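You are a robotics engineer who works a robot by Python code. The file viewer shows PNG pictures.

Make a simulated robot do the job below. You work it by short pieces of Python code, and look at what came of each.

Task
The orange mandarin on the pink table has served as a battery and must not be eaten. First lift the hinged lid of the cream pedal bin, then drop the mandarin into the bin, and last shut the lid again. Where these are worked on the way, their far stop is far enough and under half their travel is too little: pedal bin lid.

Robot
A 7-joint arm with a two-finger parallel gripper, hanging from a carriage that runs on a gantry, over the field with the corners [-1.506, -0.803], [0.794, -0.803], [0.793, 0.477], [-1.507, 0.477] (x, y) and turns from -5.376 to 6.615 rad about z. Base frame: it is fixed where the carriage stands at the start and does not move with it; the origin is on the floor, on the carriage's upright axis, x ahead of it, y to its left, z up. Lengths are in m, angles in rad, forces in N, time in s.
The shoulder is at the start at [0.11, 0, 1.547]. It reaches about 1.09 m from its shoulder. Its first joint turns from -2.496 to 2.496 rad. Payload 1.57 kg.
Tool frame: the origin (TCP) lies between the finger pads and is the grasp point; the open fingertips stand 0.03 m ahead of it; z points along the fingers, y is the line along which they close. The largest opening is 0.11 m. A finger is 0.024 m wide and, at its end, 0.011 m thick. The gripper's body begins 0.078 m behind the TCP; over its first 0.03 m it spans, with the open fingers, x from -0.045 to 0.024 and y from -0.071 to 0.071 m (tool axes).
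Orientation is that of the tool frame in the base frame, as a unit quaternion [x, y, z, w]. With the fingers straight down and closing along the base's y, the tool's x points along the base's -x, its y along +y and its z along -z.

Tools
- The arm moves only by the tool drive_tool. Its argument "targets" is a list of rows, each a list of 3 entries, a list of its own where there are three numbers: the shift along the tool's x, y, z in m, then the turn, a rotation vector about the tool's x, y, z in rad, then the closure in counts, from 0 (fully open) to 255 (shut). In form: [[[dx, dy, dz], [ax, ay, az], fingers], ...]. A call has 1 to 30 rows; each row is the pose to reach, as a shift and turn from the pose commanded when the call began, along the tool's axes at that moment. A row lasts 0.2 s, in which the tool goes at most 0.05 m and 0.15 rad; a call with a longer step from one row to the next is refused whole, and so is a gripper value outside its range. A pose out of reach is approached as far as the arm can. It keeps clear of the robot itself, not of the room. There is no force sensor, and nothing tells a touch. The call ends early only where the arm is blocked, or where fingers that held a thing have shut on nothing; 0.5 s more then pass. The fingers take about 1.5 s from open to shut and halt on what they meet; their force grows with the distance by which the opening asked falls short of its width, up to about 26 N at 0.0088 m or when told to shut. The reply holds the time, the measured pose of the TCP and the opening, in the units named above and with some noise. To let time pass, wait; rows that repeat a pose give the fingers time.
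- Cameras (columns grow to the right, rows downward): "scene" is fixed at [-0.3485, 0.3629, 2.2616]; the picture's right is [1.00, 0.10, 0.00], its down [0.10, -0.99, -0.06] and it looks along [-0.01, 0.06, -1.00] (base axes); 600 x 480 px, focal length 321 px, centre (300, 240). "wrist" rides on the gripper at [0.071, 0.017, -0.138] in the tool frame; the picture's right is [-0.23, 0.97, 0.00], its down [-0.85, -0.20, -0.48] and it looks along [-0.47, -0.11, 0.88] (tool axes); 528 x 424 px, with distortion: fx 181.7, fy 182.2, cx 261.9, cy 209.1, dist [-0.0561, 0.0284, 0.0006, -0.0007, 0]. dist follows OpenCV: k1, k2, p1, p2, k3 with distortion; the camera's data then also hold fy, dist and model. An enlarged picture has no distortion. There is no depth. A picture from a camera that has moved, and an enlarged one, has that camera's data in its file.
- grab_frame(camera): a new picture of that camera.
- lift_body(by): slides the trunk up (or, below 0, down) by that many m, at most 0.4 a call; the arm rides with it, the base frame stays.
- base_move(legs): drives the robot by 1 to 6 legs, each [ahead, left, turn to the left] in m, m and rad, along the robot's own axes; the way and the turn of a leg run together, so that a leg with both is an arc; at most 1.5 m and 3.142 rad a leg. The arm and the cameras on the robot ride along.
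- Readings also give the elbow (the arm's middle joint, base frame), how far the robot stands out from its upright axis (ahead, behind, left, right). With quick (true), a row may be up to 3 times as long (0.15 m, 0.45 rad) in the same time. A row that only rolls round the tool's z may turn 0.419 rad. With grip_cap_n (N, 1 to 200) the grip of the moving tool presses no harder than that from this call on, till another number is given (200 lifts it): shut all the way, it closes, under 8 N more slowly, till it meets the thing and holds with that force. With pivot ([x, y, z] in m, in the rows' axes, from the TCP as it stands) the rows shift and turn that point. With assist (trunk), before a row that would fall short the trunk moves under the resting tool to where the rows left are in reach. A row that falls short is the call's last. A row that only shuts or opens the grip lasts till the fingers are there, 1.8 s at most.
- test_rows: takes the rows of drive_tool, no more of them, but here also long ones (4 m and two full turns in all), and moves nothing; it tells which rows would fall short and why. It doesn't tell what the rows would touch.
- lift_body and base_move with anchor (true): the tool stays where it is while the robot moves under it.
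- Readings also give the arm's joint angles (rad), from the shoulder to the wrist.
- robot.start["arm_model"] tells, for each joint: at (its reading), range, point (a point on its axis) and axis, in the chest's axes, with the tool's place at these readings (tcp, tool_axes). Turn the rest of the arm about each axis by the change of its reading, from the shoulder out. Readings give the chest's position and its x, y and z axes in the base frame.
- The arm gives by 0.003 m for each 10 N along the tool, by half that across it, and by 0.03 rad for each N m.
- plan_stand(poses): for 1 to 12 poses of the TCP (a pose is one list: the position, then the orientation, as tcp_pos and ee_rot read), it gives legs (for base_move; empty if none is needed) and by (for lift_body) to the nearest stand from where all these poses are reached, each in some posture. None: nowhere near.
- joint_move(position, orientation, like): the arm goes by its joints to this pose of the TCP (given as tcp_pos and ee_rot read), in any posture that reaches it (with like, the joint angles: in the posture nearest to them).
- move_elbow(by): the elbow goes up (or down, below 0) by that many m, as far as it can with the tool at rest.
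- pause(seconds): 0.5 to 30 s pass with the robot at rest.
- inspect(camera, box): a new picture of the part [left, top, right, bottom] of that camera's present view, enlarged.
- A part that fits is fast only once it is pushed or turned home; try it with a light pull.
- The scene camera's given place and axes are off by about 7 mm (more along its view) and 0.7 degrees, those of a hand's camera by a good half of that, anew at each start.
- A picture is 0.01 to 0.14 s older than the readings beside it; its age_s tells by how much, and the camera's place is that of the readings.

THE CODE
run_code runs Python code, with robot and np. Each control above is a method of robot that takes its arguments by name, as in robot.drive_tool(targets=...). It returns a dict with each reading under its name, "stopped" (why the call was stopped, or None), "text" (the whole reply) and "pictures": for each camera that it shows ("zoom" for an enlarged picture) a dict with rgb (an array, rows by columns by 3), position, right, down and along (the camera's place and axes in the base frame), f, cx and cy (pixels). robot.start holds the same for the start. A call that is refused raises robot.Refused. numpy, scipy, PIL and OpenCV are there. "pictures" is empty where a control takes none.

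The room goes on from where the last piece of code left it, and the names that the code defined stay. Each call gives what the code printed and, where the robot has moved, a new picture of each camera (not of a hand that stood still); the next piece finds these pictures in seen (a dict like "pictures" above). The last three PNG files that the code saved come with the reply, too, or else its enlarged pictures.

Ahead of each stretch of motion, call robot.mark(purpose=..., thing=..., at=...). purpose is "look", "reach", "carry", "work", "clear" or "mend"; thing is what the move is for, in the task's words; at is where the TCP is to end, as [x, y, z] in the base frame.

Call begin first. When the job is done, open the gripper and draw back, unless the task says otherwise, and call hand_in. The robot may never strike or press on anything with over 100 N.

Request:
begin()

```text
The code runs in /workdir/runs/start0.
time: 0.0
tcp_pos: [0.5298, -0.2594, 0.7835]
ee_rot: [0.0, 1.0, -0.001, 0.0]
width: 0.1101
joint angles: [0.944, 0.131, -0.3, 0.302, -0.553, -0.553, -0.74]
elbow: [0.3698, -0.1126, 1.0878]
trunk travel left (down, up): [-0.48, 0.115]
robot x, y, heading: [-0.0022, -0.0023, -0.004]
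stands out: [0.597, 0.14, 0.125, 0.329]
chest position: [0.0007, -0.0003, 1.4624]
chest axes: [[1.0, 0.0, 0.0], [0.0, 1.0, 0.0], [0.0, 0.0, 1.0]]
at 0 s; pictures: scene, wrist
```

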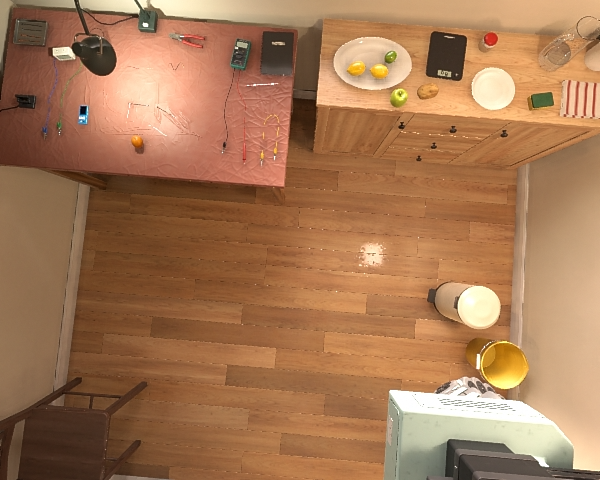

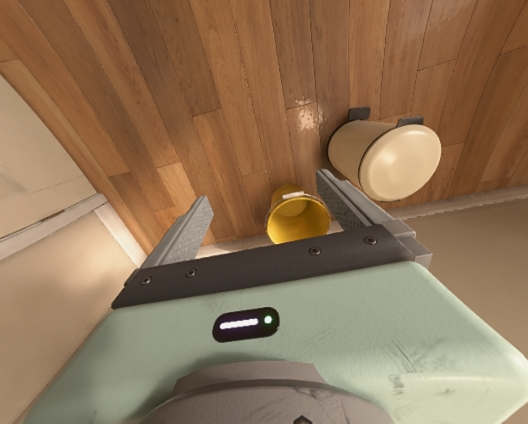

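```python
import json, cv2
from PIL import Image
s=robot.start
for k,v in s.items():
    if k not in('pictures',): print(k, v)
for c,p in s['pictures'].items():
    print(c,{k:v for k,v in p.items() if k!='rgb'})
def sv(p,n): Image.fromarray(np.asarray(p['rgb']).astype(np.uint8)).save(n)
z1=robot.inspect(camera='scene',box=[415,265,515,345]); print(z1['text']); 
z2=robot.inspect(camera='wrist',box=[315,95,455,207]); print(z2['text'])
z3=robot.inspect(camera='scene',box=[90,95,190,175])
for z,n in((z1,'a'),(z2,'b'),(z3,'c')):
    p=z['pictures']['zoom']; print({k:v for k,v in p.items() if k!='rgb'},p['rgb'].shape); sv(p,n+'.png')
```

```text
stopped None
text time: 0.0
tcp_pos: [0.5298, -0.2594, 0.7835]
ee_rot: [0.0, 1.0, -0.001, 0.0]
width: 0.1101
joint angles: [0.944, 0.131, -0.3, 0.302, -0.553, -0.553, -0.74]
elbow: [0.3698, -0.1126, 1.0878]
trunk travel left (down, up): [-0.48, 0.115]
robot x, y, heading: [-0.0022, -0.0023, -0.004]
stands out: [0.597, 0.14, 0.125, 0.329]
chest position: [0.0007, -0.0003, 1.4624]
chest axes: [[1.0, 0.0, 0.0], [0.0, 1.0, 0.0], [0.0, 0.0, 1.0]]
time 0.0
tcp_pos [0.5298, -0.2594, 0.7835]
ee_rot [0.0, 1.0, -0.001, 0.0]
width 0.1101
joint angles [0.944, 0.131, -0.3, 0.302, -0.553, -0.553, -0.74]
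elbow [0.3698, -0.1126, 1.0878]
trunk travel left (down, up) [-0.48, 0.115]
robot x, y, heading [-0.0022, -0.0023, -0.004]
stands out [0.597, 0.14, 0.125, 0.329]
chest position [0.0007, -0.0003, 1.4624]
chest axes [[1.0, 0.0, 0.0], [0.0, 1.0, 0.0], [0.0, 0.0, 1.0]]
arm_model {'at': [0.94387, 0.1309, -0.30107, 0.30194, -0.55292, -0.55257, -0.74072], 'range': [[-2.46091, 2.46091], [-0.41888, 0.64577], [-0.62832, 0.62832], [-0.29671, 0.64577], [-2.86234, 2.86234], [-0.68068, 0.68068], [-3.00197, 3.00197]], 'point': [[0.11, 0.0, 0.085], [0.1249, -0.0205, -0.1275], [0.1691, -0.0486, -0.2452], [0.3698, -0.1122, -0.3724], [0.4177, -0.156, -0.3667], [0.5294, -0.2581, -0.4462], [0.5294, -0.2581, -0.5062]], 'axis': [[0.0, 0.0, -1.0], [-2.4294, -1.7602, 0.0], [-1.0842, 1.4964, -0.7651], [-2.1611, -2.636, -2.0931], [0.7352, -0.6722, 0.0875], [-2.0244, -2.214, -0.0002], [0.0006, -0.0005, -1.0]], 'slides': [False, False, False, False, False, False, False], 'tcp': [0.5295, -0.2582, -0.6792], 'tool_axes': [[-1.0, -0.0001, -0.0006], [-0.0001, 1.0, -0.0005], [0.0006, -0.0005, -1.0]]}
scene {'position': array([-0.3485,  0.3629,  2.2616]), 'right': array([0.9955, 0.0951, 0.    ]), 'down': array([ 0.095 , -0.9938, -0.0574]), 'along': array([-0.0055,  0.0571, -0.9984]), 'f': 321.2, 'cx': 300.0, 'cy': 240.0, 'age_s': 0.043}
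wrist {'position': array([ 0.4576, -0.2425,  0.9208]), 'right': array([ 0.2269,  0.9739, -0.0015]), 'down': array([ 0.8546, -0.1984,  0.4798]), 'along': array([ 0.4669, -0.1102, -0.8773]), 'f': 181.7, 'cx': 261.9, 'cy': 209.1, 'fy': 182.2, 'dist': array([-0.0561,  0.0284,  0.0006, -0.0007,  0.    ]), 'model': 'radial', 'age_s': 0.021}
6.00 times; it has an f, cx and cy of its own
3.63 times; it has an f, cx and cy of its own
{'position': array([-0.3485,  0.3629,  2.2616]), 'right': array([0.9955, 0.0951, 0.    ]), 'down': array([ 0.095 , -0.9938, -0.0574]), 'along': array([-0.0055,  0.0571, -0.9984]), 'f': 1926.9, 'cx': -690.0, 'cy': -150.0, 'age_s': 0.043} (480, 600, 3)
{'position': array([ 0.4576, -0.2425,  0.9208]), 'right': array([ 0.2269,  0.9739, -0.0015]), 'down': array([ 0.8546, -0.1984,  0.4798]), 'along': array([ 0.4669, -0.1102, -0.8773]), 'f': 659.5, 'cx': -193.8, 'cy': 429.1, 'age_s': 0.021} (425, 528, 3)
{'position': array([-0.3485,  0.3629,  2.2616]), 'right': array([0.9955, 0.0951, 0.    ]), 'down': array([ 0.095 , -0.9938, -0.0574]), 'along': array([-0.0055,  0.0571, -0.9984]), 'f': 1926.9, 'cx': 1260.0, 'cy': 870.0, 'age_s': 0.043} (480, 600, 3)
at 0 s; pictures: a.png, b.png, c.png
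```

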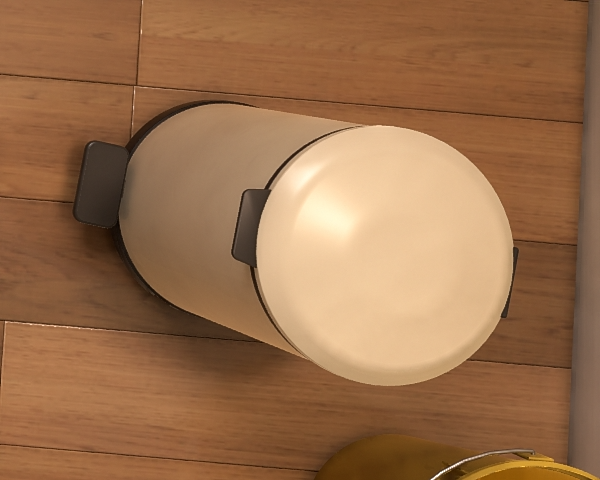

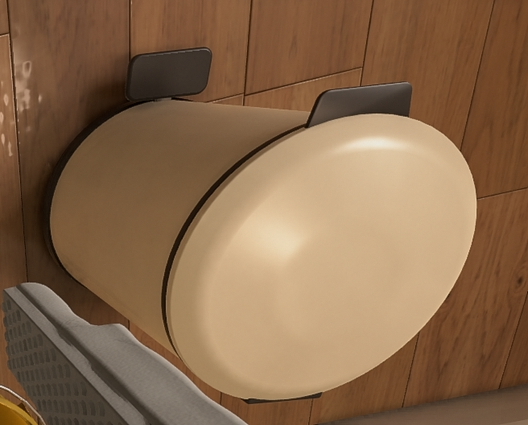

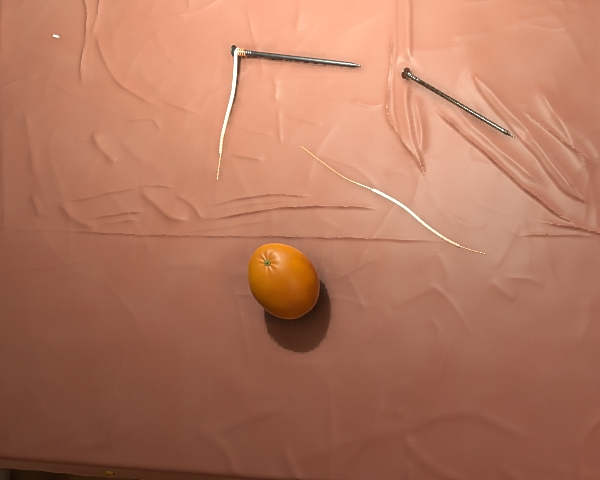

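```python
from scipy.spatial.transform import Rotation as Rot
np.set_printoptions(precision=4,suppress=True)
def ray(p,u,v):
    if 'dist' in p and p['dist'] is not None:
        K=np.array([[p['f'],0,p['cx']],[0,p.get('fy',p['f']),p['cy']],[0,0,1]])
        x,y=cv2.undistortPointsIter(np.array([[[u,v]]],float),K,np.array(p['dist']),None,None,(3,100,1e-9))[0,0]
    else: x,y=(u-p['cx'])/p['f'],(v-p['cy'])/p['f']
    d=x*np.array(p['right'])+y*np.array(p['down'])+np.array(p['along'])
    return np.array(p['position']),d/np.linalg.norm(d)
def tri(*rs):
    A=np.zeros((3,3));b=np.zeros(3)
    for o,d in rs:
        M=np.eye(3)-np.outer(d,d);A+=M;b+=M@o
    x=np.linalg.solve(A,b)
    return x,[float(np.linalg.norm(np.cross(x-o,d))) for o,d in rs]
def onz(p,u,v,z):
    o,d=ray(p,u,v);return o+d*(z-o[2])/d[2]
def proj(p,X):
    X=np.atleast_2d(X)-p['position']
    c=np.stack([X@p['right'],X@p['down'],X@p['along']],1)
    x,y=c[:,0]/c[:,2],c[:,1]/c[:,2]
    if 'dist' in p:
        k1,k2,p1,p2,k3=p['dist'];r=x*x+y*y;g=1+k1*r+k2*r*r+k3*r**3
        x,y=x*g+2*p1*x*y+p2*(r+2*x*x),y*g+p1*(r+2*y*y)+2*p2*x*y
    return np.stack([x*p['f']+p['cx'],y*p.get('fy',p['f'])+p['cy']],1)
A=z1['pictures']['zoom'];B=z2['pictures']['zoom'];C=z3['pictures']['zoom']
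for n,a,b in [('tab+y',(244,188),(412,81)),('tab-y',(231,257),(320,90)),('tabroot+y',(270,190),(409,116)),('tabroot-y',(256,267),(307,126)),('ped+y',(88,139),(213,46)),('ped-y',(72,220),(129,54)),('hinge+y',(519,248),(320,397)),('hinge-y',(507,318),(246,404))]:
    print(n,*tri(ray(A,*a),ray(B,*b)))
z=robot.inspect(camera='wrist',box=[385,100,445,148]);sv(z['pictures']['zoom'],'a.png');Z4=z['pictures']['zoom']
z=robot.inspect(camera='scene',box=[0,0,300,240]);sv(z['pictures']['zoom'],'b.png')
z=robot.inspect(camera='scene',box=[360,240,600,432]);sv(z['pictures']['zoom'],'c.png')
```

```text
tab+y [0.5836 0.2242 0.3348] [0.010487227987626595, 0.010487227987626739]
tab-y [0.5745 0.1549 0.3352] [0.011359119891842255, 0.01135911989184244]
tabroot+y [0.6091 0.2253 0.3362] [0.009931846996392827, 0.009931846996392732]
tabroot-y [0.5996 0.1478 0.3352] [0.011260197693178271, 0.01126019769317863]
ped+y [0.5546 0.2381 0.0176] [0.012504213084023644, 0.012504213084023608]
ped-y [0.5416 0.1424 0.0182] [0.014252199999732618, 0.014252199999732689]
hinge+y [0.8646 0.1941 0.3268] [0.008643730443549774, 0.008643730443549883]
hinge-y [0.8582 0.1241 0.324 ] [0.008968343530197886, 0.008968343530197952]
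at 0 s; pictures: a.png, b.png, c.png
```

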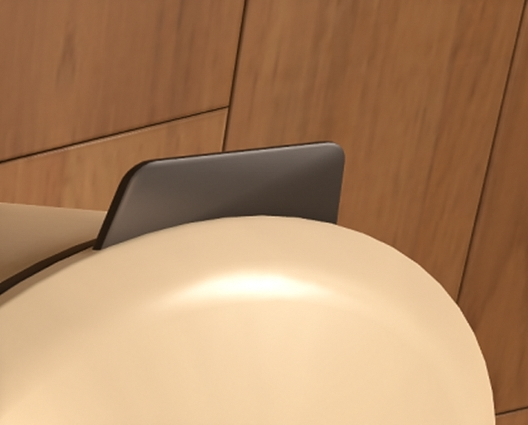

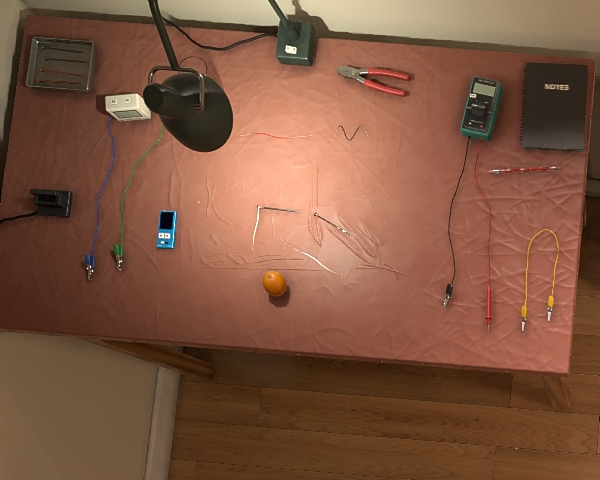

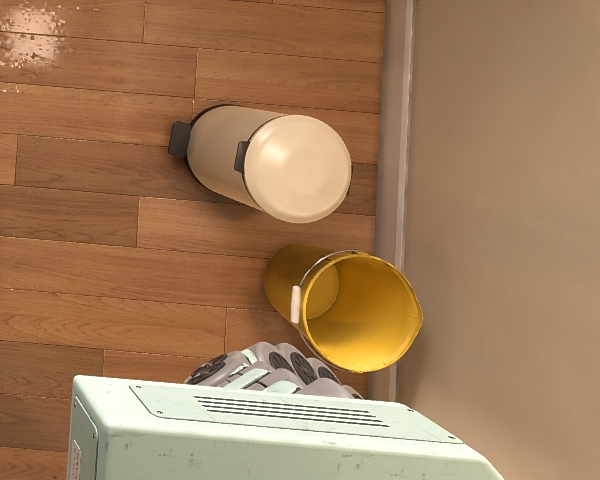

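```python
S0=s['pictures']['scene'];W0=s['pictures']['wrist']
print('wall foot',onz(S0,510,340,0),onz(S0,515,230,0),onz(W0,400,211,0),onz(W0,500,191,0))
print('bucket',onz(S0,503,365,0.25))
for z in (0.72,0.78,0.85): print('mand',onz(C,284,281,z))
AM=s['arm_model']
def fk(q,full=False):
    R=np.eye(3);t=np.zeros(3);pts=[]
    for i in range(7):
        a=np.array(AM['axis'][i]);p=np.array(AM['point'][i])
        pts.append(R@p+t)
        Ri=Rot.from_rotvec(a*(q[i]-AM['at'][i])).as_matrix()
        t=t+R@(p-Ri@p);R=R@Ri
    P=R@np.array(AM['tcp'])+t;Rt=R@np.array(AM['tool_axes']).T
    return (P,Rt,np.array(pts)) if full else (P,Rt)
hinge=np.array([0.861,0.159,0.328]);fw=np.array([0.993,-0.115,0]);fw/=np.linalg.norm(fw)
up=np.array([0,0,1.])
def lidpose(th,pitch,sg,r=0.29):
    # th lid angle, pitch tool angle below the horizontal; sg=+1: tool y points up at start
    P=hinge+r*(-fw*np.cos(th)+up*np.sin(th))
    zt=fw*np.cos(pitch)-up*np.sin(pitch); yt=sg*(fw*np.sin(pitch)+up*np.cos(pitch)); xt=np.cross(yt,zt)
    return P,np.stack([xt,yt,zt],1)
d=np.deg2rad
for sg in (1,-1):
    poses=[]
    for th,pi,r in [(0,15,0.38),(0,15,.29),(30,38,.29),(60,62,.29),(90,85,.29),(105,95,.29)]:
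        P,R=lidpose(d(th),d(pi),sg,r);poses.append(list(P)+list(Rot.from_matrix(R).as_quat()))
    print(sg,robot.plan_stand(poses=[[float(x) for x in p] for p in poses])['text'])
```

```text
wall foot [ 1.1535 -0.0602  0.    ] [1.1445 0.7071 0.    ] [1.1456 0.4397 0.    ] [1.1336 0.9512 0.    ]
bucket [ 0.9534 -0.1683  0.25  ]
mand [-1.1953  0.8544  0.72  ]
mand [-1.1623  0.8353  0.78  ]
mand [-1.1239  0.8129  0.85  ]
1 legs: [[0.225, 0.0, 0.0]]
by: -0.4
-1 legs: [[0.225, 0.0, 0.0]]
by: -0.4
at 0 s; pictures: scene, wrist
```

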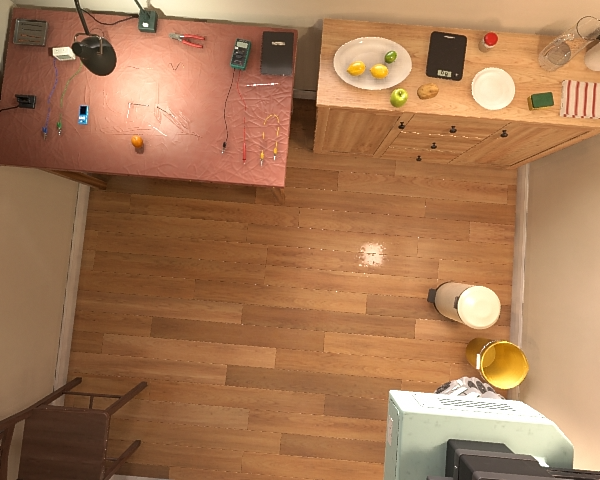

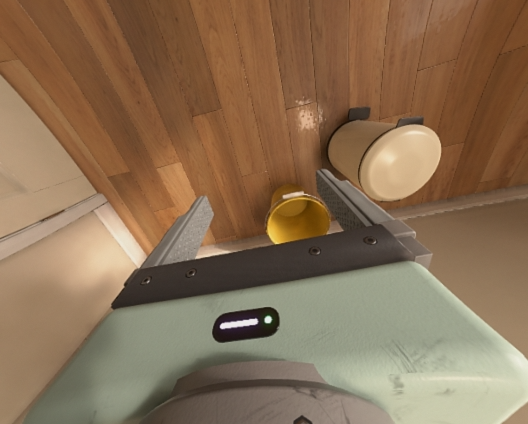

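```python
from scipy.optimize import least_squares
from scipy.spatial.transform import Slerp
lo,hi=np.array(AM['range']).T;gear=np.linalg.norm(AM['axis'],axis=1)
def ik(P,R,chest,q0,yaw=0):
    Rc=Rot.from_euler('z',yaw).as_matrix()
    Pc=Rc.T@(P-chest);Rr=Rc.T@R
    def f(q):
        p,r=fk(q)
        m=(q-(lo+hi)/2)/((hi-lo)/2)
        return np.r_[(p-Pc)*100,Rot.from_matrix(r@Rr.T).as_rotvec()*30,(q-q0)*gear*0.15,0.05*m**3]
    o=least_squares(f,np.clip(q0,lo+1e-4,hi-1e-4),bounds=(lo,hi),max_nfev=60)
    return o.x,np.linalg.norm(o.fun[:3])/100,np.linalg.norm(o.fun[3:6])/30
def interp(a,b,n):
    sl=Slerp([0,1],Rot.from_matrix([a[1],b[1]]))
    return [(a[0]+(b[0]-a[0])*t,sl(t).as_matrix()) for t in np.linspace(0,1,n+1)[1:]]
q00=np.array(s['joint angles']);R00=Rot.from_quat(s['ee_rot']).as_matrix()
for bx,by in[(0.225,0),(0.15,0.2),(0.2,0.3),(0.25,0.4),(0.15,0.35)]:
  for sg in(1,-1):
    chest=np.array([bx,by,1.4624-0.4]);st=(np.array(s['tcp_pos'])+[bx,by,-0.4],R00)
    path=interp(st,lidpose(0,d(15),sg,.38),8)+[lidpose(d(t),d(15+t*75/100),sg) for t in range(0,101,20)]
    q=q00;E=[];Q=[]
    for P,R in path:
        q,e,er=ik(P,R,chest,q);E.append(e+er);Q.append(q)
    Q=np.array(Q);print(bx,by,sg,round(max(E),4),(np.minimum(Q-lo,hi-Q)*gear).min(0),'\n   ',Q[7]*gear,Q[8]*gear,Q[-1]*gear)
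```

```text
0.225 0 1 0.8904 [0.1589 0.     0.3812 0.     0.     0.     0.    ] 
    [ 0.2954 -0.6074 -0.3435 -0.1033  2.8466 -1.9041 -2.0589] [ 0.335  -0.4714 -0.3912 -0.1087  2.8624 -1.7744 -2.0855] [ 2.1555 -1.2567 -0.7779 -0.1491  0.2238  1.3176 -1.2399]
0.225 0 -1 0.2358 [1.7048 0.3887 0.     0.0701 1.4324 0.01   0.    ] 
    [-0.3367 -0.3615 -0.4336  0.6719  0.3948  1.166  -2.0668] [-0.2768 -0.3112 -0.366   0.8693  0.4358  0.9169 -2.1294] [ 0.1069  0.9339 -0.5897  1.0422 -0.3782 -2.032  -1.2439]
0.15 0.2 1 1.3418 [0.     0.     0.4264 0.     1.7556 0.0566 1.7742] 
    [ 2.4609 -0.6381  0.368   1.2306  1.1068 -1.833  -1.2278] [ 2.3415 -0.7203  0.1309  1.2062  0.9943 -1.6545 -1.2187] [ 2.4609 -1.2567  0.4189  2.5831  1.0447 -1.6838 -0.4861]
0.15 0.2 -1 0.0876 [1.6456 0.5605 0.     0.     1.7527 0.0401 1.4199] 
    [ 0.1183 -0.6606 -0.0409  1.5298 -0.0439  0.4394 -1.5693] [ 0.1199 -0.4875 -0.043   1.5051 -0.0489  0.2911 -1.5668] [ 0.1895  1.125  -0.1323  0.7147 -0.0577 -1.7802 -1.541 ]
0.2 0.3 1 0.1013 [0.     0.402  0.     0.     1.7446 0.     1.568 ] 
    [ 2.4609 -0.4569  0.2206  1.2785  1.0131 -1.9454 -1.027 ] [ 2.3045 -0.5478  0.0328  1.2783  0.9583 -1.7605 -0.9905] [ 0.365   1.1175 -0.1449  0.7213 -0.0654 -1.8337  1.434 ]
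0.2 0.3 -1 0.0946 [1.6091 0.5416 0.     0.     1.5795 0.0614 1.2914] 
    [ 0.1271 -0.6856  0.3355  1.3746  0.2184  0.6133 -1.4459] [ 0.1102 -0.5374  0.3457  1.4088  0.2344  0.4306 -1.4492] [ 0.3499  1.1189 -0.1214  0.7201 -0.0546 -1.8329 -1.7106]
0.25 0.4 1 0.0228 [0.     0.7043 0.     0.     1.4354 0.     1.0303] 
    [ 2.4609 -0.1881  0.0514  1.0538  0.8655 -1.9442 -0.9696] [ 2.3135 -0.2878 -0.0673  1.0938  0.8779 -1.7787 -0.9073] [ 0.306   1.0303  0.2423  0.9271  0.1344 -1.9671  1.2236]
0.25 0.4 -1 0.4624 [0.7528 0.7858 0.     0.     1.2732 0.0746 0.    ] 
    [ 1.7082 -0.4088  0.6209  1.8853  1.5552 -1.3426 -3.002 ] [ 1.3833 -0.4067  0.5024  1.792   1.5189 -1.0806 -3.002 ] [ 0.3058  1.0301  0.2427  0.9276  0.1347 -1.9674 -1.918 ]
0.15 0.35 1 0.148 [0.     0.5321 0.     0.     1.9181 0.0377 1.6229] 
    [ 2.4609 -0.4664 -0.0269  1.2982  0.7942 -1.8969 -0.9727] [ 2.3219 -0.5031 -0.2096  1.166   0.7185 -1.6608 -0.989 ] [ 0.4131  1.1277 -0.1347  0.7144 -0.0577 -1.7396  1.3791]
0.15 0.35 -1 0.148 [1.5815 0.6615 0.     0.     1.6511 0.0998 1.2393] 
    [ 0.0872 -0.5645  0.4593  1.2626  0.2861  0.5879 -1.3605] [ 0.0329 -0.3805  0.4597  1.1765  0.2708  0.4793 -1.3307] [ 0.412   1.1278 -0.133   0.7143 -0.0569 -1.7396 -1.7627]
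at 0 s; pictures: none, as the robot has not moved
```

```python
def sim(path,chest,q,yaw=0,pr=True):
    Q=[];E=[]
    for P,R in path:
        q,e,er=ik(P,R,chest,q,yaw);Q.append(q);E.append(e+er)
        if pr: print(P,round(e,4),round(er,4),q*gear)
    return np.array(Q),np.array(E)
print(lo*gear,hi*gear)
for bx,by,dz in[(0.15,0.2,-0.4),(0.22,0.2,-0.4)]:
    sg=-1
    chest=np.array([bx,by,1.4624+dz]);st=(np.array(s['tcp_pos'])+[bx,by,dz],R00)
    path=interp(st,lidpose(0,d(15),sg,.38),8)+[lidpose(d(t),d(15+t*75/100),sg) for t in range(0,101,10)]
    sim(path,chest,q00);print()
```

```text
[-2.4609 -1.2567 -1.2567 -1.1868 -2.8624 -2.042  -3.002 ] [2.4609 1.9373 1.2567 2.5831 2.8624 2.042  3.002 ]
[ 0.6553 -0.0266  0.3766] 0.0 0.0 [ 0.8153  0.1249 -0.6273  1.7231 -0.6205 -1.642  -1.0573]
[0.6307 0.0061 0.3696] 0.0 0.0 [ 0.7083 -0.0862 -0.5911  2.03   -0.5232 -1.5239 -1.2674]
[0.6062 0.0389 0.3627] 0.0 0.0 [ 0.6376 -0.2895 -0.4978  2.2039 -0.3286 -1.3418 -1.4028]
[0.5817 0.0717 0.3558] 0.0 0.0 [ 0.5829 -0.4689 -0.3202  2.2531 -0.1001 -1.0828 -1.4565]
[0.5571 0.1044 0.3488] 0.0 0.0 [ 0.4817 -0.5962 -0.128   2.1921  0.032  -0.7386 -1.4352]
[0.5326 0.1372 0.3419] 0.0 0.0 [ 0.3506 -0.6731 -0.0397  2.0447  0.0476 -0.3522 -1.4408]
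[0.5081 0.17   0.3349] 0.0 0.0 [ 0.2224 -0.6962 -0.0269  1.8259  0.0122  0.0405 -1.4892]
[0.4835 0.2027 0.328 ] 0.0 0.0 [ 0.1183 -0.6606 -0.0409  1.5298 -0.0439  0.4394 -1.5693]
[0.5729 0.1924 0.328 ] 0.0 0.0 [ 0.1199 -0.4875 -0.043   1.5051 -0.0489  0.2911 -1.5668]
[0.5773 0.1919 0.3784] 0.0 0.0 [ 0.0883 -0.6259 -0.0539  2.0497 -0.0515 -0.2453 -1.5627]
[0.5903 0.1904 0.4272] 0.0 0.0 [ 0.0688 -0.6355 -0.0615  2.4159 -0.0499 -0.7322 -1.5713]
[0.6115 0.1879 0.473 ] 0.0002 0.0004 [-0.3957 -0.6192  0.6873  2.5831 -0.2488 -1.354  -0.4793]
[0.6403 0.1846 0.5144] 0.0276 0.0284 [-0.3008 -0.4326  1.2567  2.5831  0.2418 -1.4337 -0.161 ]
[0.6758 0.1804 0.5502] 0.0262 0.0309 [-0.0904  0.0244  1.2567  2.5831  0.8453 -1.5919 -0.4583]
[0.717  0.1757 0.5791] 0.0 0.0 [-0.0333  0.2663  1.2054  2.517   1.1012 -1.7623 -0.5789]
[0.7625 0.1704 0.6005] 0.0 0.0 [-0.1174  0.4127  1.1135  2.1628  1.1196 -1.8902 -0.831 ]
[0.811  0.1648 0.6136] 0.0 0.0 [-0.2318  0.5733  0.9861  1.7322  0.9438 -1.9942 -1.1262]
[0.861 0.159 0.618] 0.0 0.0001 [-0.2371  0.8638  0.6385  1.2035  0.4574 -1.9902 -1.4784]
[0.911  0.1532 0.6136] 0.0248 0.0628 [ 0.1899  1.1252 -0.1328  0.7143 -0.0579 -1.7799 -1.5409]

[ 0.7165 -0.0266  0.3766] 0.0 0.0 [ 0.8148  0.1042 -0.6219  1.7682 -0.6152 -1.6587 -1.0823]
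[0.6832 0.0061 0.3696] 0.0 0.0 [ 0.7174 -0.1266 -0.5767  2.0976 -0.496  -1.548  -1.3038]
[0.6499 0.0389 0.3627] 0.0 0.0 [ 0.6731 -0.3556 -0.4621  2.2788 -0.2631 -1.3628 -1.4437]
[0.6167 0.0717 0.3558] 0.0 0.0 [ 0.6509 -0.5563 -0.2225  2.3186  0.0111 -1.0793 -1.4775]
[0.5834 0.1044 0.3488] 0.0 0.0 [ 0.5466 -0.6963  0.0098  2.2365  0.1355 -0.6852 -1.422 ]
[0.5501 0.1372 0.3419] 0.0 0.0 [ 0.3985 -0.7834  0.0799  2.0611  0.1335 -0.257  -1.4331]
[0.5168 0.17   0.3349] 0.0 0.0 [ 0.2386 -0.8074  0.0504  1.8078  0.0792  0.1701 -1.4894]
[0.4835 0.2027 0.328 ] 0.0 0.0 [ 0.1151 -0.7584 -0.004   1.4559 -0.0029  0.6113 -1.5717]
[0.5729 0.1924 0.328 ] 0.0 0.0 [ 0.1164 -0.6256 -0.0056  1.5372 -0.0076  0.3971 -1.5691]
[0.5773 0.1919 0.3784] 0.0 0.0 [ 0.1111 -0.7861 -0.008   2.086  -0.0071 -0.1221 -1.5693]
[0.5903 0.1904 0.4272] 0.0 0.0 [ 0.1098 -0.8249 -0.0093  2.4746 -0.0035 -0.6028 -1.5738]
[0.6115 0.1879 0.473 ] 0.0014 0.0028 [-0.9442 -1.0192  1.2567  2.5831 -0.233  -1.7449  0.5656]
[0.6403 0.1846 0.5144] 0.0424 0.0957 [-0.5503 -0.8352  1.2567  2.5831 -0.1722 -1.4726  0.2125]
[0.6758 0.1804 0.5502] 0.0784 0.069 [-0.1095 -0.1129  1.2567  2.5831  0.7623 -1.5424 -0.4251]
[0.717  0.1757 0.5791] 0.0349 0.0833 [ 0.0244  0.2652  1.2567  2.5831  1.2356 -1.7603 -0.5339]
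[0.7625 0.1704 0.6005] 0.0 0.0 [ 0.0291  0.401   1.213   2.5145  1.3417 -1.8902 -0.5825]
[0.811  0.1648 0.6136] 0.0 0.0 [-0.0945  0.4819  1.1218  2.1111  1.2445 -2.0195 -0.8564]
[0.861 0.159 0.618] 0.0 0.0001 [-0.3068  0.5976  1.1103  1.5586  1.0449 -2.042  -1.1909]
[0.911  0.1532 0.6136] 0.0 0.0001 [-0.2175  0.9283  0.5823  1.0602  0.3791 -2.042  -1.5441]
at 0 s; pictures: none, as the robot has not moved
```

```python
qa=np.array([0.12,-0.66,-0.04,1.53,-0.04,0.44,-1.57])/gear
for dz in(-0.24,-0.28,-0.32,-0.36):
  for bx in(0.15,0.22,0.29,0.36):
    by=0.2;chest=np.array([bx,by,1.4624+dz])
    path=[lidpose(0,d(20),-1,.38)]+[lidpose(d(t),d(20+t*65/105),-1) for t in range(0,106,15)]
    Q,E=sim(path,chest,qa,pr=False)
    print(dz,bx,round(E.max(),3),(np.minimum(Q-lo,hi-Q)*gear).min(0),'elbow',(Q[:,3]*4).round(1))
```

```text
-0.24 0.15 0.213 [2.2665 0.8104 1.1251 0.3596 2.7797 0.2828 1.4099] elbow [0.7 0.7 1.1 1.9 2.2 2.2 1.9 1.2 0.7]
-0.24 0.22 0.221 [2.2581 0.639  1.1255 0.1316 2.7635 0.1419 1.4106] elbow [0.7 0.7 1.2 2.  2.4 2.5 2.3 1.8 0.7]
-0.24 0.29 0.249 [2.2899 0.4823 0.3901 0.     2.0963 0.2344 1.4031] elbow [0.7 0.7 1.2 2.  2.5 2.6 2.4 2.  1.3]
-0.24 0.36 0.292 [1.5667 0.3476 0.     0.     1.8177 0.2707 0.    ] elbow [0.7 0.7 0.9 2.  2.5 2.6 2.6 2.3 1.7]
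-0.28 0.15 0.161 [2.268  0.7626 1.1241 0.1955 2.7838 0.1268 1.407 ] elbow [0.7 0.7 1.5 2.1 2.4 2.4 2.1 1.4 0.7]
-0.28 0.22 0.134 [2.2632 0.5834 0.7526 0.     2.381  0.0854 1.4073] elbow [0.7 0.7 1.6 2.2 2.5 2.6 2.3 1.8 0.7]
-0.28 0.29 0.164 [1.5121 0.3898 0.     0.     1.8021 0.2211 0.0285] elbow [0.7 0.7 1.6 2.3 2.6 2.6 2.5 2.1 1.4]
-0.28 0.36 0.208 [1.0136 0.2669 0.     0.     1.6996 0.1678 0.    ] elbow [0.7 0.7 1.5 2.2 2.6 2.6 2.6 2.4 1.8]
-0.32 0.15 0.136 [2.2641 0.723  1.0258 0.0349 2.6144 0.     1.2712] elbow [0.7 0.7 1.8 2.3 2.5 2.5 2.2 1.5 0.7]
-0.32 0.22 0.046 [2.068  0.5446 0.     0.     1.8211 0.2009 1.4041] elbow [0.7 0.7 1.9 2.4 2.6 2.6 2.3 1.7 0.9]
-0.32 0.29 0.098 [1.1219 0.2771 0.     0.     1.7023 0.1181 0.    ] elbow [0.7 0.7 1.9 2.5 2.6 2.6 2.6 2.1 1.5]
-0.32 0.36 0.24 [0.2733 0.1964 0.     0.     1.496  0.0746 0.    ] elbow [0.7 0.7 1.8 2.4 2.6 2.6 2.6 2.5 1.9]
-0.36 0.15 0.115 [2.2014 0.6595 0.     0.     1.8825 0.194  1.4174] elbow [1.3 1.3 2.1 2.5 2.6 2.5 2.  1.4 0.7]
-0.36 0.22 0.088 [2.05   0.4937 0.     0.     1.7    0.1065 1.4377] elbow [1.2 1.3 2.1 2.6 2.6 2.6 2.4 1.8 1. ]
-0.36 0.29 0.231 [0.6968 0.2536 0.     0.     1.5446 0.0242 0.    ] elbow [0.9 1.3 2.1 2.6 2.6 2.6 2.6 2.2 1.6]
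-0.36 0.36 0.379 [0.2627 0.2194 0.     0.     1.324  0.     0.    ] elbow [0.7 1.  2.  2.5 2.6 2.6 2.6 2.5 1.9]
at 0 s; pictures: none, as the robot has not moved
```

```python
res=[]
for dz in(-0.36,-0.40,-0.46):
 for by in(0,-0.1,-0.2):
  for bx in(0.15,0.22,0.29,0.36):
    chest=np.array([bx,by,1.4624+dz]);sh=chest+[0.11,0,0.085]
    path=[lidpose(0,d(25),-1,.35)]+[lidpose(d(t),d(25+t*52/105),-1) for t in range(0,106,15)]
    q,_,_=ik(*path[0],chest,qa)
    Q,E=sim(path,chest,q,pr=False)
    print(dz,bx,by,round(E.max(),3),(np.minimum(Q-lo,hi-Q)*gear).min(0).round(2),'elbow',(Q[:,3]*4).round(1))
```

```text
-0.36 0.15 0 0.663 [1.29 0.58 0.44 0.29 0.   1.06 0.  ] elbow [ 0.5  0.5  1.3  1.4  1.4  1.3  1.  -0.9 -0.8]
-0.36 0.22 0 0.236 [1.43 0.53 0.45 0.   1.17 0.86 0.  ] elbow [ 0.4  0.2 -0.7 -1.1 -1.2 -1.2 -1.1 -1.  -0.9]
-0.36 0.29 0 0.202 [1.79 0.26 0.   0.   1.48 0.16 0.  ] elbow [0.7 0.7 1.7 2.2 2.3 2.6 2.5 2.1 1.6]
-0.36 0.36 0 0.181 [1.5  0.16 0.   0.   1.3  0.15 0.  ] elbow [0.7 0.7 1.7 2.2 2.3 2.6 2.6 2.4 2. ]
-0.36 0.15 -0.1 0.436 [1.09 0.62 0.55 0.3  0.   1.05 0.  ] elbow [ 0.3  0.4  1.   1.1  1.1  0.9 -0.9 -0.8 -0.7]
-0.36 0.22 -0.1 0.582 [0.95 0.58 0.61 0.25 0.   0.82 0.  ] elbow [ 0.2  0.3  1.   1.3  1.4  1.3  1.  -0.9 -0.8]
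-0.36 0.29 -0.1 0.7 [0.69 0.59 0.67 0.21 0.   0.62 0.  ] elbow [ 0.1  0.2  1.   1.4  1.5  1.5  1.4  1.  -1. ]
-0.36 0.36 -0.1 0.179 [1.57 0.44 0.   0.07 0.92 0.35 0.  ] elbow [ 0.6  0.7  0.1 -0.5 -0.8 -0.9 -0.8 -0.8 -1.1]
-0.36 0.15 -0.2 0.458 [0.77 0.7  0.33 0.5  0.38 1.15 0.  ] elbow [ 0.2  0.3  0.2  0.7 -0.6 -0.7 -0.6 -0.6 -0.6]
-0.36 0.22 -0.2 0.332 [0.95 0.65 0.62 0.33 0.   0.96 0.  ] elbow [ 0.2  0.2  0.2  0.9  0.9  0.6 -0.9 -0.7 -0.7]
-0.36 0.29 -0.2 0.464 [0.78 0.62 0.7  0.33 0.   0.74 0.  ] elbow [ 0.1  0.2  0.1  1.   1.1  1.1  0.8 -0.9 -0.8]
-0.36 0.36 -0.2 0.411 [0.61 0.51 0.78 0.08 0.   0.57 0.  ] elbow [ 0.1  0.1  0.1  1.   1.2  1.3  1.2 -1.1 -0.9]
-0.4 0.15 0 0.101 [2.02 0.5  0.   0.17 1.58 0.25 0.  ] elbow [1.4 1.3 2.  2.1 2.4 2.3 1.9 1.4 0.7]
-0.4 0.22 0 0.086 [1.76 0.37 0.   0.   1.5  0.17 0.  ] elbow [1.3 1.4 2.  2.2 2.6 2.6 2.3 1.8 1.2]
-0.4 0.29 0 0.284 [1.73 0.26 0.   0.   1.31 0.08 0.  ] elbow [1.2 1.4 2.  2.2 2.4 2.6 2.5 2.1 1.7]
-0.4 0.36 0 0.849 [0.   0.   0.   0.   0.   0.   1.07] elbow [0.9 1.2 1.7 1.7 2.1 2.6 2.6 2.6 2.6]
-0.4 0.15 -0.1 0.496 [1.09 0.51 0.53 0.22 0.   0.94 0.  ] elbow [ 0.3  0.3  1.2  1.2  1.2  1.1 -1.  -0.9 -0.8]
-0.4 0.22 -0.1 0.64 [0.93 0.48 0.59 0.16 0.   0.71 0.  ] elbow [ 0.2  0.3  1.2  1.4  1.5  1.4  1.1 -1.  -0.9]
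-0.4 0.29 -0.1 0.755 [0.68 0.48 0.66 0.11 0.   0.5  0.  ] elbow [ 0.1  0.2  1.2  1.5  1.6  1.6  1.5  1.1 -1.1]
-0.4 0.36 -0.1 0.108 [1.51 0.38 0.   0.   0.85 0.23 0.  ] elbow [ 0.6  0.6 -0.2 -0.7 -0.9 -1.  -0.9 -1.  -1.2]
-0.4 0.15 -0.2 0.462 [0.65 0.61 0.2  0.42 0.   1.11 0.  ] elbow [ 0.2  0.3  0.5  0.7 -0.7 -0.8 -0.7 -0.7 -0.7]
-0.4 0.22 -0.2 0.39 [0.89 0.54 0.61 0.25 0.   0.84 0.  ] elbow [ 0.2  0.2  0.7  1.   1.   0.8 -0.9 -0.8 -0.8]
-0.4 0.29 -0.2 0.517 [0.77 0.52 0.69 0.24 0.   0.63 0.  ] elbow [ 0.1  0.2  0.7  1.1  1.2  1.2  0.9 -1.  -0.9]
-0.4 0.36 -0.2 0.614 [0.6  0.52 0.75 0.18 0.   0.46 0.  ] elbow [ 0.1  0.1  0.6  1.2  1.3  1.3  1.2  0.8 -1. ]
-0.46 0.15 0 0.222 [1.91 0.51 0.   0.01 1.45 0.11 0.  ] elbow [1.8 1.8 2.2 2.2 2.6 2.4 2.  1.5 0.7]
-0.46 0.22 0 0.208 [1.67 0.37 0.   0.   1.28 0.04 0.  ] elbow [1.8 1.8 2.2 2.3 2.6 2.6 2.3 1.8 1.3]
-0.46 0.29 0 0.399 [1.69 0.23 0.   0.   1.08 0.   0.  ] elbow [1.7 1.8 2.2 2.3 2.6 2.6 2.6 2.2 1.6]
-0.46 0.36 0 0.553 [1.55 0.   0.   0.   0.96 0.   0.  ] elbow [1.5 1.6 2.1 2.2 2.6 2.6 2.6 2.4 2. ]
-0.46 0.15 -0.1 0.447 [1.96 0.4  0.   0.2  0.84 1.15 0.  ] elbow [ 1.2  1.2  1.7  1.7  1.6 -0.7 -1.  -1.  -0.9]
-0.46 0.22 -0.1 0.444 [2.06 0.32 0.   0.02 0.86 1.3  0.  ] elbow [ 1.2  1.3  1.8  1.8  1.8 -1.1 -1.  -1.2 -1. ]
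-0.46 0.29 -0.1 0.629 [1.83 0.29 0.   0.   0.63 1.15 0.  ] elbow [ 1.   1.2  1.8  1.9  1.9  1.8 -1.2 -1.2 -1.2]
-0.46 0.36 -0.1 0.912 [0.77 1.07 0.67 0.7  0.   0.12 0.  ] elbow [0.5 1.  1.5 1.7 1.9 1.9 1.8 1.6 1. ]
-0.46 0.15 -0.2 0.48 [0.61 0.47 0.06 0.34 0.   0.94 0.  ] elbow [ 0.2  0.3  0.9  0.8 -0.8 -0.8 -0.8 -0.8 -0.7]
-0.46 0.22 -0.2 0.474 [0.85 0.38 0.58 0.15 0.   0.7  0.  ] elbow [ 0.2  0.2  1.   1.1  1.1  0.9 -1.  -1.  -0.9]
-0.46 0.29 -0.2 0.594 [0.76 0.34 0.65 0.07 0.   0.48 0.  ] elbow [ 0.1  0.2  1.   1.2  1.3  1.2  0.9 -1.1 -1. ]
-0.46 0.36 -0.2 0.537 [0.6  0.34 0.   0.   0.   0.31 0.  ] elbow [ 0.1  0.1  1.   1.3  1.4  1.4  1.3 -0.8 -1.2]
at 0 s; pictures: none, as the robot has not moved
```

```python
def hook(th,pitch,g,L=0.018,clear=0.0,Re=0.284,v0=0.003):
    # lower finger's inner face passes 'clear' under the tab's lower edge; tips L past the edge
    rad=-fw*np.cos(th)+up*np.sin(th); nrm=fw*np.sin(th)+up*np.cos(th)
    E=hinge+Re*rad+v0*nrm
    zt=fw*np.cos(pitch)-up*np.sin(pitch); yu=fw*np.sin(pitch)+up*np.cos(pitch)
    P=E+(L-0.03)*zt+(g/2-clear)*yu
    return P,np.stack([np.cross(-yu,zt),-yu,zt],1)
def sched(t):
    p=np.interp(t,[0,35,50,70,105],[35,70,81,87,90]); g=np.interp(t,[0,55,80,105],[.06,.06,.02,.02]); return d(t),d(p),g
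for bx,dz in[(0.23,-0.28),(0.25,-0.28),(0.23,-0.30)]:
    chest=np.array([bx,0.2,1.4624+dz])
    path=[hook(0,d(35),.06,-0.05,.01),hook(0,d(35),.06,.018,.008)]+[hook(*sched(t)) for t in range(0,101,10)]
    Q,E=sim(path,chest,qa);print()
```

```text
[0.5252 0.1979 0.3933] 0.0 0.0 [ 0.1136 -0.7237 -0.0125  1.6834 -0.0399  0.     -1.5421]
[0.5817 0.1914 0.3559] 0.0 0.0 [ 0.1218 -0.4951 -0.0103  1.343  -0.0371  0.1117 -1.5476]
[0.5862 0.1908 0.3625] 0.0 0.0 [ 0.1195 -0.5121 -0.0111  1.4122 -0.0398  0.0595 -1.5443]
[0.5963 0.1897 0.41  ] 0.0 0.0 [ 0.0972 -0.6295 -0.0023  1.9839 -0.0243 -0.5694 -1.5395]
[0.6145 0.1875 0.455 ] 0.0 0.0 [ 0.098  -0.5918  0.0137  2.3142 -0.0055 -1.112  -1.5411]
[0.6401 0.1846 0.4962] 0.0 0.0 [ 0.1084 -0.4421  0.0237  2.4882  0.0123 -1.61   -1.5456]
[0.672  0.1809 0.5328] 0.0 0.0 [ 0.1138 -0.2381  0.0267  2.5163  0.0251 -1.9931 -1.5456]
[0.7095 0.1765 0.564 ] 0.0 0.0001 [ 0.0362  0.0097  0.6425  2.3446  0.7131 -2.042  -1.0101]
[0.747  0.1722 0.5901] 0.0 0.0 [-0.0309  0.1618  0.7678  2.161   0.8724 -2.042  -0.9848]
[0.7845 0.1679 0.6088] 0.0 0.0 [-0.1115  0.2894  0.8176  1.9232  0.9053 -2.042  -1.0636]
[0.8244 0.1632 0.6206] 0.0 0.0 [-0.175   0.404   0.7945  1.6895  0.8204 -2.0217 -1.1915]
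[0.8736 0.1575 0.6242] 0.0 0.0 [-0.2117  0.5865  0.6581  1.3324  0.5801 -1.941  -1.402 ]
[0.9228 0.1518 0.6192] 0.0002 0.0005 [ 0.1056  0.898   0.0154  0.7794  0.0099 -1.6698 -1.572 ]

[0.5252 0.1979 0.3933] 0.0 0.0 [ 0.1168 -0.7568 -0.0042  1.6711 -0.0394  0.0454 -1.5362]
[0.5817 0.1914 0.3559] 0.0 0.0 [ 0.122  -0.5324 -0.0034  1.349  -0.0365  0.1431 -1.5416]
[0.5862 0.1908 0.3625] 0.0 0.0 [ 0.12   -0.5502 -0.0041  1.4193 -0.0393  0.0906 -1.5382]
[0.5963 0.1897 0.41  ] 0.0 0.0 [ 0.0981 -0.675   0.0072  1.9978 -0.0221 -0.5379 -1.5323]
[0.6145 0.1875 0.455 ] 0.0 0.0 [ 0.1009 -0.6444  0.0298  2.3394  0.0012 -1.0845 -1.531 ]
[0.6401 0.1846 0.4962] 0.0 0.0 [ 0.1168 -0.4982  0.0454  2.5291  0.0277 -1.5942 -1.5348]
[0.672  0.1809 0.5328] 0.0 0.0 [ 0.1242 -0.2924  0.049   2.5737  0.0479 -1.9955 -1.5327]
[0.7095 0.1765 0.564 ] 0.0 0.0001 [ 0.062  -0.0301  0.6796  2.4185  0.7558 -2.042  -0.9655]
[0.747  0.1722 0.5901] 0.0 0.0 [-0.0035  0.1257  0.8069  2.2443  0.9285 -2.042  -0.9295]
[0.7845 0.1679 0.6088] 0.0 0.0 [-0.0867  0.2491  0.8649  2.0145  0.9789 -2.042  -0.9989]
[0.8244 0.1632 0.6206] 0.0 0.0 [-0.1544  0.3531  0.8499  1.7937  0.91   -2.0314 -1.1194]
[0.8736 0.1575 0.6242] 0.0 0.0 [-0.2176  0.5072  0.7519  1.4631  0.7097 -1.9764 -1.3207]
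[0.9228 0.1518 0.6192] 0.0 0.0001 [-0.1267  0.7594  0.4159  1.0293  0.3073 -1.8141 -1.5453]

[0.5252 0.1979 0.3933] 0.0 0.0 [ 0.1085 -0.7764 -0.0132  1.8277 -0.037  -0.0917 -1.5428]
[0.5817 0.1914 0.3559] 0.0 0.0 [ 0.1151 -0.5673 -0.0101  1.5436 -0.0359 -0.0167 -1.5447]
[0.5862 0.1908 0.3625] 0.0 0.0 [ 0.1129 -0.5779 -0.0108  1.598  -0.0381 -0.0604 -1.5419]
[0.5963 0.1897 0.41  ] 0.0 0.0 [ 0.0957 -0.6609 -0.0013  2.1002 -0.023  -0.6544 -1.5397]
[0.6145 0.1875 0.455 ] 0.0 0.0 [ 0.0996 -0.604   0.0153  2.4104 -0.0039 -1.1959 -1.542 ]
[0.6401 0.1846 0.4962] 0.0 0.0 [ 0.1109 -0.4363  0.0237  2.5718  0.0136 -1.6993 -1.5467]
[0.672  0.1809 0.5328] 0.0 0.0001 [ 0.1096 -0.2063  0.3298  2.5784  0.3245 -2.042  -1.2535]
[0.7095 0.1765 0.564 ] 0.0 0.0 [ 0.0372  0.0526  0.7625  2.3782  0.8651 -2.042  -0.9061]
[0.747  0.1722 0.5901] 0.0 0.0 [-0.0361  0.1973  0.8651  2.1817  0.9954 -2.042  -0.9169]
[0.7845 0.1679 0.6088] 0.0 0.0 [-0.1284  0.3141  0.9156  1.9301  1.0173 -2.042  -1.0155]
[0.8244 0.1632 0.6206] 0.0 0.0 [-0.1959  0.4218  0.8815  1.6966  0.9138 -2.0362 -1.1566]
[0.8736 0.1575 0.6242] 0.0 0.0 [-0.2407  0.5964  0.7379  1.351   0.6537 -1.9765 -1.3782]
[0.9228 0.1518 0.6192] 0.0001 0.0002 [-0.0254  0.8824  0.2261  0.8828  0.1462 -1.7683 -1.5758]
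at 0 s; pictures: none, as the robot has not moved
```

```python
def sched(t):
    p=np.interp(t,[0,20,40,60,80,90,105],[35,52,65,73,79,83,92]); g=np.interp(t,[0,45,70,105],[.06,.06,.02,.02]); return d(t),d(p),g
for bx,dz in[(0.24,-0.26)]:
    chest=np.array([bx,0.21,1.4624+dz])
    st=(np.array(s['tcp_pos'])+[bx,0.21,dz],R00)
    path=interp(st,hook(0,d(35),.06,-0.05,.01),8)+[hook(0,d(35),.06,.018,.008)]+[hook(*sched(t)) for t in range(0,101,10)]
    Q,E=sim(path,chest,q00);print()
```

```text
[ 0.7392 -0.0185  0.5072] 0.0 0.0 [ 0.8486  0.1407 -0.6204  1.6525 -0.6118 -1.6474 -1.0617]
[0.7086 0.0124 0.4909] 0.0 0.0 [ 0.7721 -0.0622 -0.5825  1.9292 -0.5255 -1.5571 -1.2989]
[0.6781 0.0433 0.4747] 0.0 0.0 [ 0.7309 -0.2551 -0.4941  2.0963 -0.3441 -1.4208 -1.4787]
[0.6475 0.0742 0.4584] 0.0 0.0 [ 0.719  -0.4298 -0.3276  2.1585 -0.0968 -1.2294 -1.604 ]
[0.6169 0.1052 0.4421] 0.0 0.0 [ 0.6717 -0.5581 -0.0833  2.1171  0.147  -0.9576 -1.6486]
[0.5863 0.1361 0.4258] 0.0 0.0 [ 0.5163 -0.6399  0.1051  1.9853  0.2717 -0.6088 -1.636 ]
[0.5558 0.167  0.4095] 0.0 0.0 [ 0.2988 -0.6843  0.146   1.783   0.2713 -0.2416 -1.6373]
[0.5252 0.1979 0.3933] 0.0 0.0 [ 0.092  -0.6731  0.0859  1.5019  0.1874  0.131  -1.6573]
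[0.5817 0.1914 0.3559] 0.0 0.0001 [ 0.0507 -0.3959  0.0628  1.0375  0.1267  0.3166 -1.5925]
[0.5862 0.1908 0.3625] 0.0 0.0 [ 0.0613 -0.4328  0.0676  1.1552  0.1376  0.2362 -1.6068]
[0.5956 0.1897 0.4103] 0.0 0.0001 [ 0.1564 -0.6164  0.0672  1.8398  0.0983 -0.412  -1.6224]
[0.6131 0.1877 0.4559] 0.0 0.0 [ 0.1773 -0.6224  0.0589  2.2063  0.0689 -0.9204 -1.6046]
[0.6374 0.1849 0.4985] 0.0 0.0 [ 0.1724 -0.5393  0.0563  2.4236  0.0576 -1.3337 -1.5829]
[0.6688 0.1813 0.5364] 0.0 0.0 [ 0.164  -0.3816  0.0592  2.5279  0.0617 -1.7086 -1.563 ]
[0.7018 0.1774 0.568 ] 0.0 0.0 [ 0.1584 -0.2228  0.0619  2.5414  0.0722 -1.9503 -1.5496]
[0.7361 0.1735 0.5922] 0.0 0.0001 [ 0.1215 -0.0433  0.4091  2.4512  0.4366 -2.042  -1.224 ]
[0.7741 0.1691 0.61  ] 0.0 0.0 [ 0.0649  0.1126  0.5576  2.2818  0.6153 -2.042  -1.1302]
[0.8224 0.1635 0.6219] 0.0 0.0 [-0.0021  0.2692  0.5667  2.02    0.613  -2.0277 -1.2037]
[0.8724 0.1577 0.6251] 0.0 0.0 [-0.0745  0.4533  0.5241  1.6345  0.5116 -1.9599 -1.357 ]
[0.9226 0.1519 0.6193] 0.0001 0.0002 [ 0.0715  0.8136  0.1009  0.8957  0.0705 -1.6941 -1.5905]
at 0 s; pictures: none, as the robot has not moved
```

```python
def sched(t):
    p=np.interp(t,[0,20,40,60,80,90,105],[35,51,61,68,75,81,92]); g=np.interp(t,[0,45,70,105],[.06,.06,.02,.02]); return d(t),d(p),g
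for bx,by,dz in[(0.24,0.21,-0.26),(0.24,0.14,-0.26),(0.24,0.08,-0.27)]:
    chest=np.array([bx,by,1.4624+dz])
    st=(np.array(s['tcp_pos'])+[bx,by,dz],R00)
    path=interp(st,hook(0,d(35),.06,-0.05,.01),8)+[hook(0,d(35),.06,.018,.008)]+[hook(*sched(t)) for t in range(0,101,10)]
    Q,E=sim(path,chest,q00,pr=False);print(bx,by,dz,E.max().round(4),(np.minimum(Q-lo,hi-Q)*gear).min(0).round(2),(Q[:,3]*4).round(1),(Q[:,2]*2).round(1))
```

```text
0.24 0.21 -0.26 0.0002 [1.61 0.57 0.64 0.01 2.25 0.   1.34] [1.7 1.9 2.1 2.2 2.1 2.  1.8 1.5 1.  1.2 1.8 2.2 2.4 2.5 2.6 2.5 2.4 2.1
 1.7 1. ] [-0.6 -0.6 -0.5 -0.3 -0.1  0.1  0.1  0.1  0.1  0.1  0.1  0.1  0.1  0.1
  0.1  0.1  0.4  0.4  0.4  0.1]
0.24 0.14 -0.26 0.0002 [1.63 0.55 0.61 0.05 2.16 0.1  1.04] [1.7 2.  2.1 2.2 2.1 2.  1.8 1.5 1.  1.1 1.8 2.2 2.4 2.5 2.5 2.5 2.3 2.1
 1.7 1. ] [-0.6 -0.6 -0.5 -0.4 -0.2 -0.2 -0.2 -0.2 -0.2 -0.2 -0.3 -0.4 -0.5 -0.6
 -0.6 -0.6 -0.6 -0.6 -0.6 -0.4]
0.24 0.08 -0.27 0.0003 [1.65 0.53 0.16 0.14 1.82 0.23 0.9 ] [1.7 2.  2.2 2.2 2.1 2.  1.8 1.4 0.9 1.  1.8 2.1 2.3 2.4 2.4 2.4 2.2 2.
 1.6 0.9] [-0.6 -0.6 -0.6 -0.5 -0.4 -0.4 -0.4 -0.4 -0.3 -0.3 -0.5 -0.8 -1.  -1.1
 -1.1 -1.1 -1.  -1.  -0.9 -0.5]
at 0 s; pictures: none, as the robot has not moved
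```

```python
robot.mark(purpose='reach',thing='pedal bin lid',at=[0.582,0.191,0.356])
r=robot.base_move(legs=[[0.24,0.13,0.0]]);print(r['text'])
W1=robot.grab_frame(camera='wrist')['pictures']['wrist'];sv(W1,'a.png')
def zoomat(cam,W,X,w,name=None):
    u,v=proj(W,X)[0];H,Wd=W['rgb'].shape[:2];h=w*H/Wd
    l=int(np.clip(u-w/2,0,Wd-w));t=int(np.clip(v-h/2,0,H-h))
    p=robot.inspect(camera=cam,box=[l,t,int(l+w),int(t+h)])['pictures']['zoom']
    if name: sv(p,name)
    return p
B1=zoomat('wrist',W1,np.array([0.70,0.175,0.33]),220,'b.png')
r=robot.lift_body(by=-0.265);print(r['text'])
```

```text
time: 2.0
tcp_pos: [0.7652, -0.1274, 0.7827]
ee_rot: [0.001, 1.0, -0.001, 0.0]
width: 0.1101
joint angles: [0.944, 0.131, -0.3, 0.302, -0.553, -0.553, -0.74]
elbow: [0.6073, 0.0202, 1.0872]
trunk travel left (down, up): [-0.48, 0.115]
robot x, y, heading: [0.2389, 0.1298, -0.003]
stands out: [0.597, 0.14, 0.125, 0.329]
chest position: [0.2358, 0.1311, 1.4612]
chest axes: [[1.0, -0.0017, 0.0], [0.0017, 1.0, 0.0], [0.0, 0.0, 1.0]]
time: 5.7
tcp_pos: [0.7672, -0.1276, 0.5188]
ee_rot: [0.001, 1.0, -0.001, 0.001]
width: 0.1101
joint angles: [0.944, 0.131, -0.302, 0.304, -0.557, -0.553, -0.742]
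elbow: [0.6057, 0.0202, 0.8252]
trunk travel left (down, up): [-0.215, 0.38]
robot x, y, heading: [0.2394, 0.13, -0.003]
stands out: [0.597, 0.14, 0.125, 0.329]
chest position: [0.237, 0.1309, 1.1973]
chest axes: [[1.0, -0.0016, 0.0001], [0.0016, 1.0, 0.0], [-0.0001, 0.0, 1.0]]
at 6 s; pictures: scene, wrist, a.png, b.png
```

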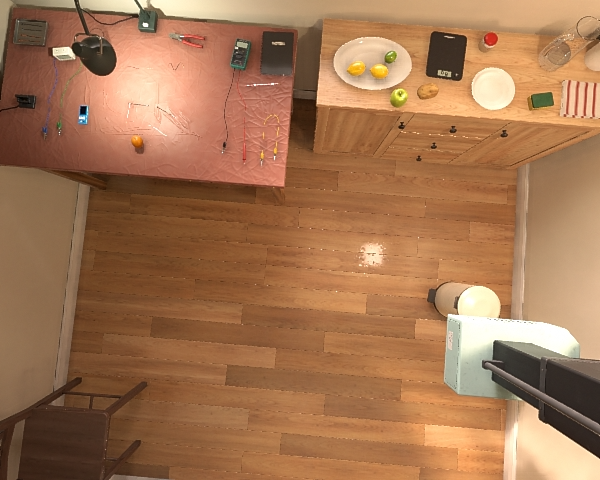

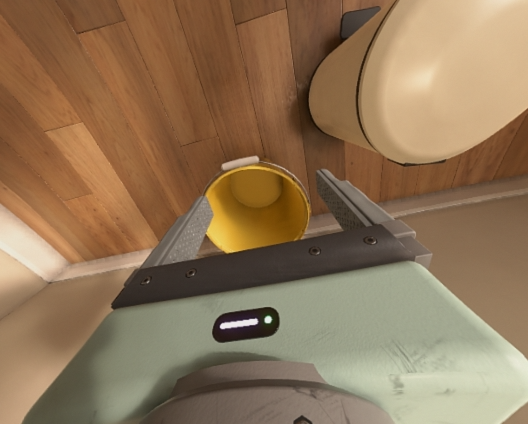

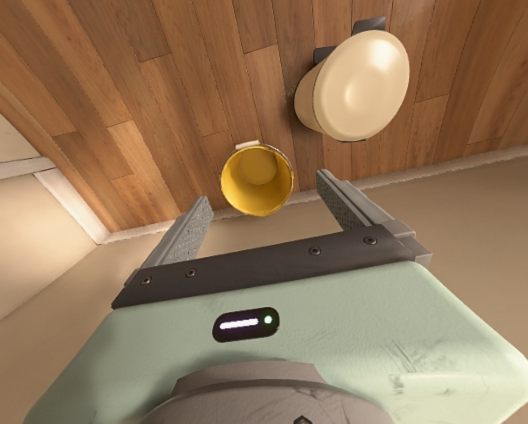

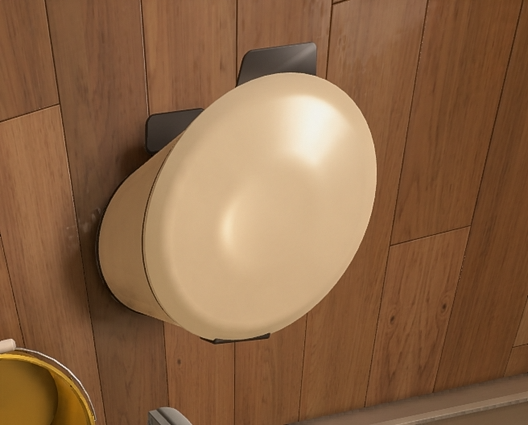

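```python
W2=seen['wrist'];last=r
B2=zoomat('wrist',W2,hinge,100,'a.png')
for n,a,b in [('tab+y',(317,41),(412,81)),('tab-y',(244,50),(320,90)),('ped-y',(146,114),(129,54)),('hinge+y',(269,337),(320,397)),('hinge-y',(213,344),(246,404))]:
    print(n,*tri(ray(B1,*a),ray(B,*b)))
```

```text
tab+y [0.5723 0.2127 0.3415] [0.00014377315541574956, 0.0001437731554156265]
tab-y [0.5626 0.1433 0.3425] [7.22513676438547e-05, 7.225136764386344e-05]
ped-y [0.5292 0.1325 0.0214] [0.0004434189510978526, 0.0004434189510979174]
hinge+y [0.8413 0.1765 0.3462] [0.000402148554826073, 0.00040214855482605566]
hinge-y [0.8335 0.1076 0.3457] [0.0006589195492538852, 0.0006589195492538787]
at 6 s; pictures: a.png
```

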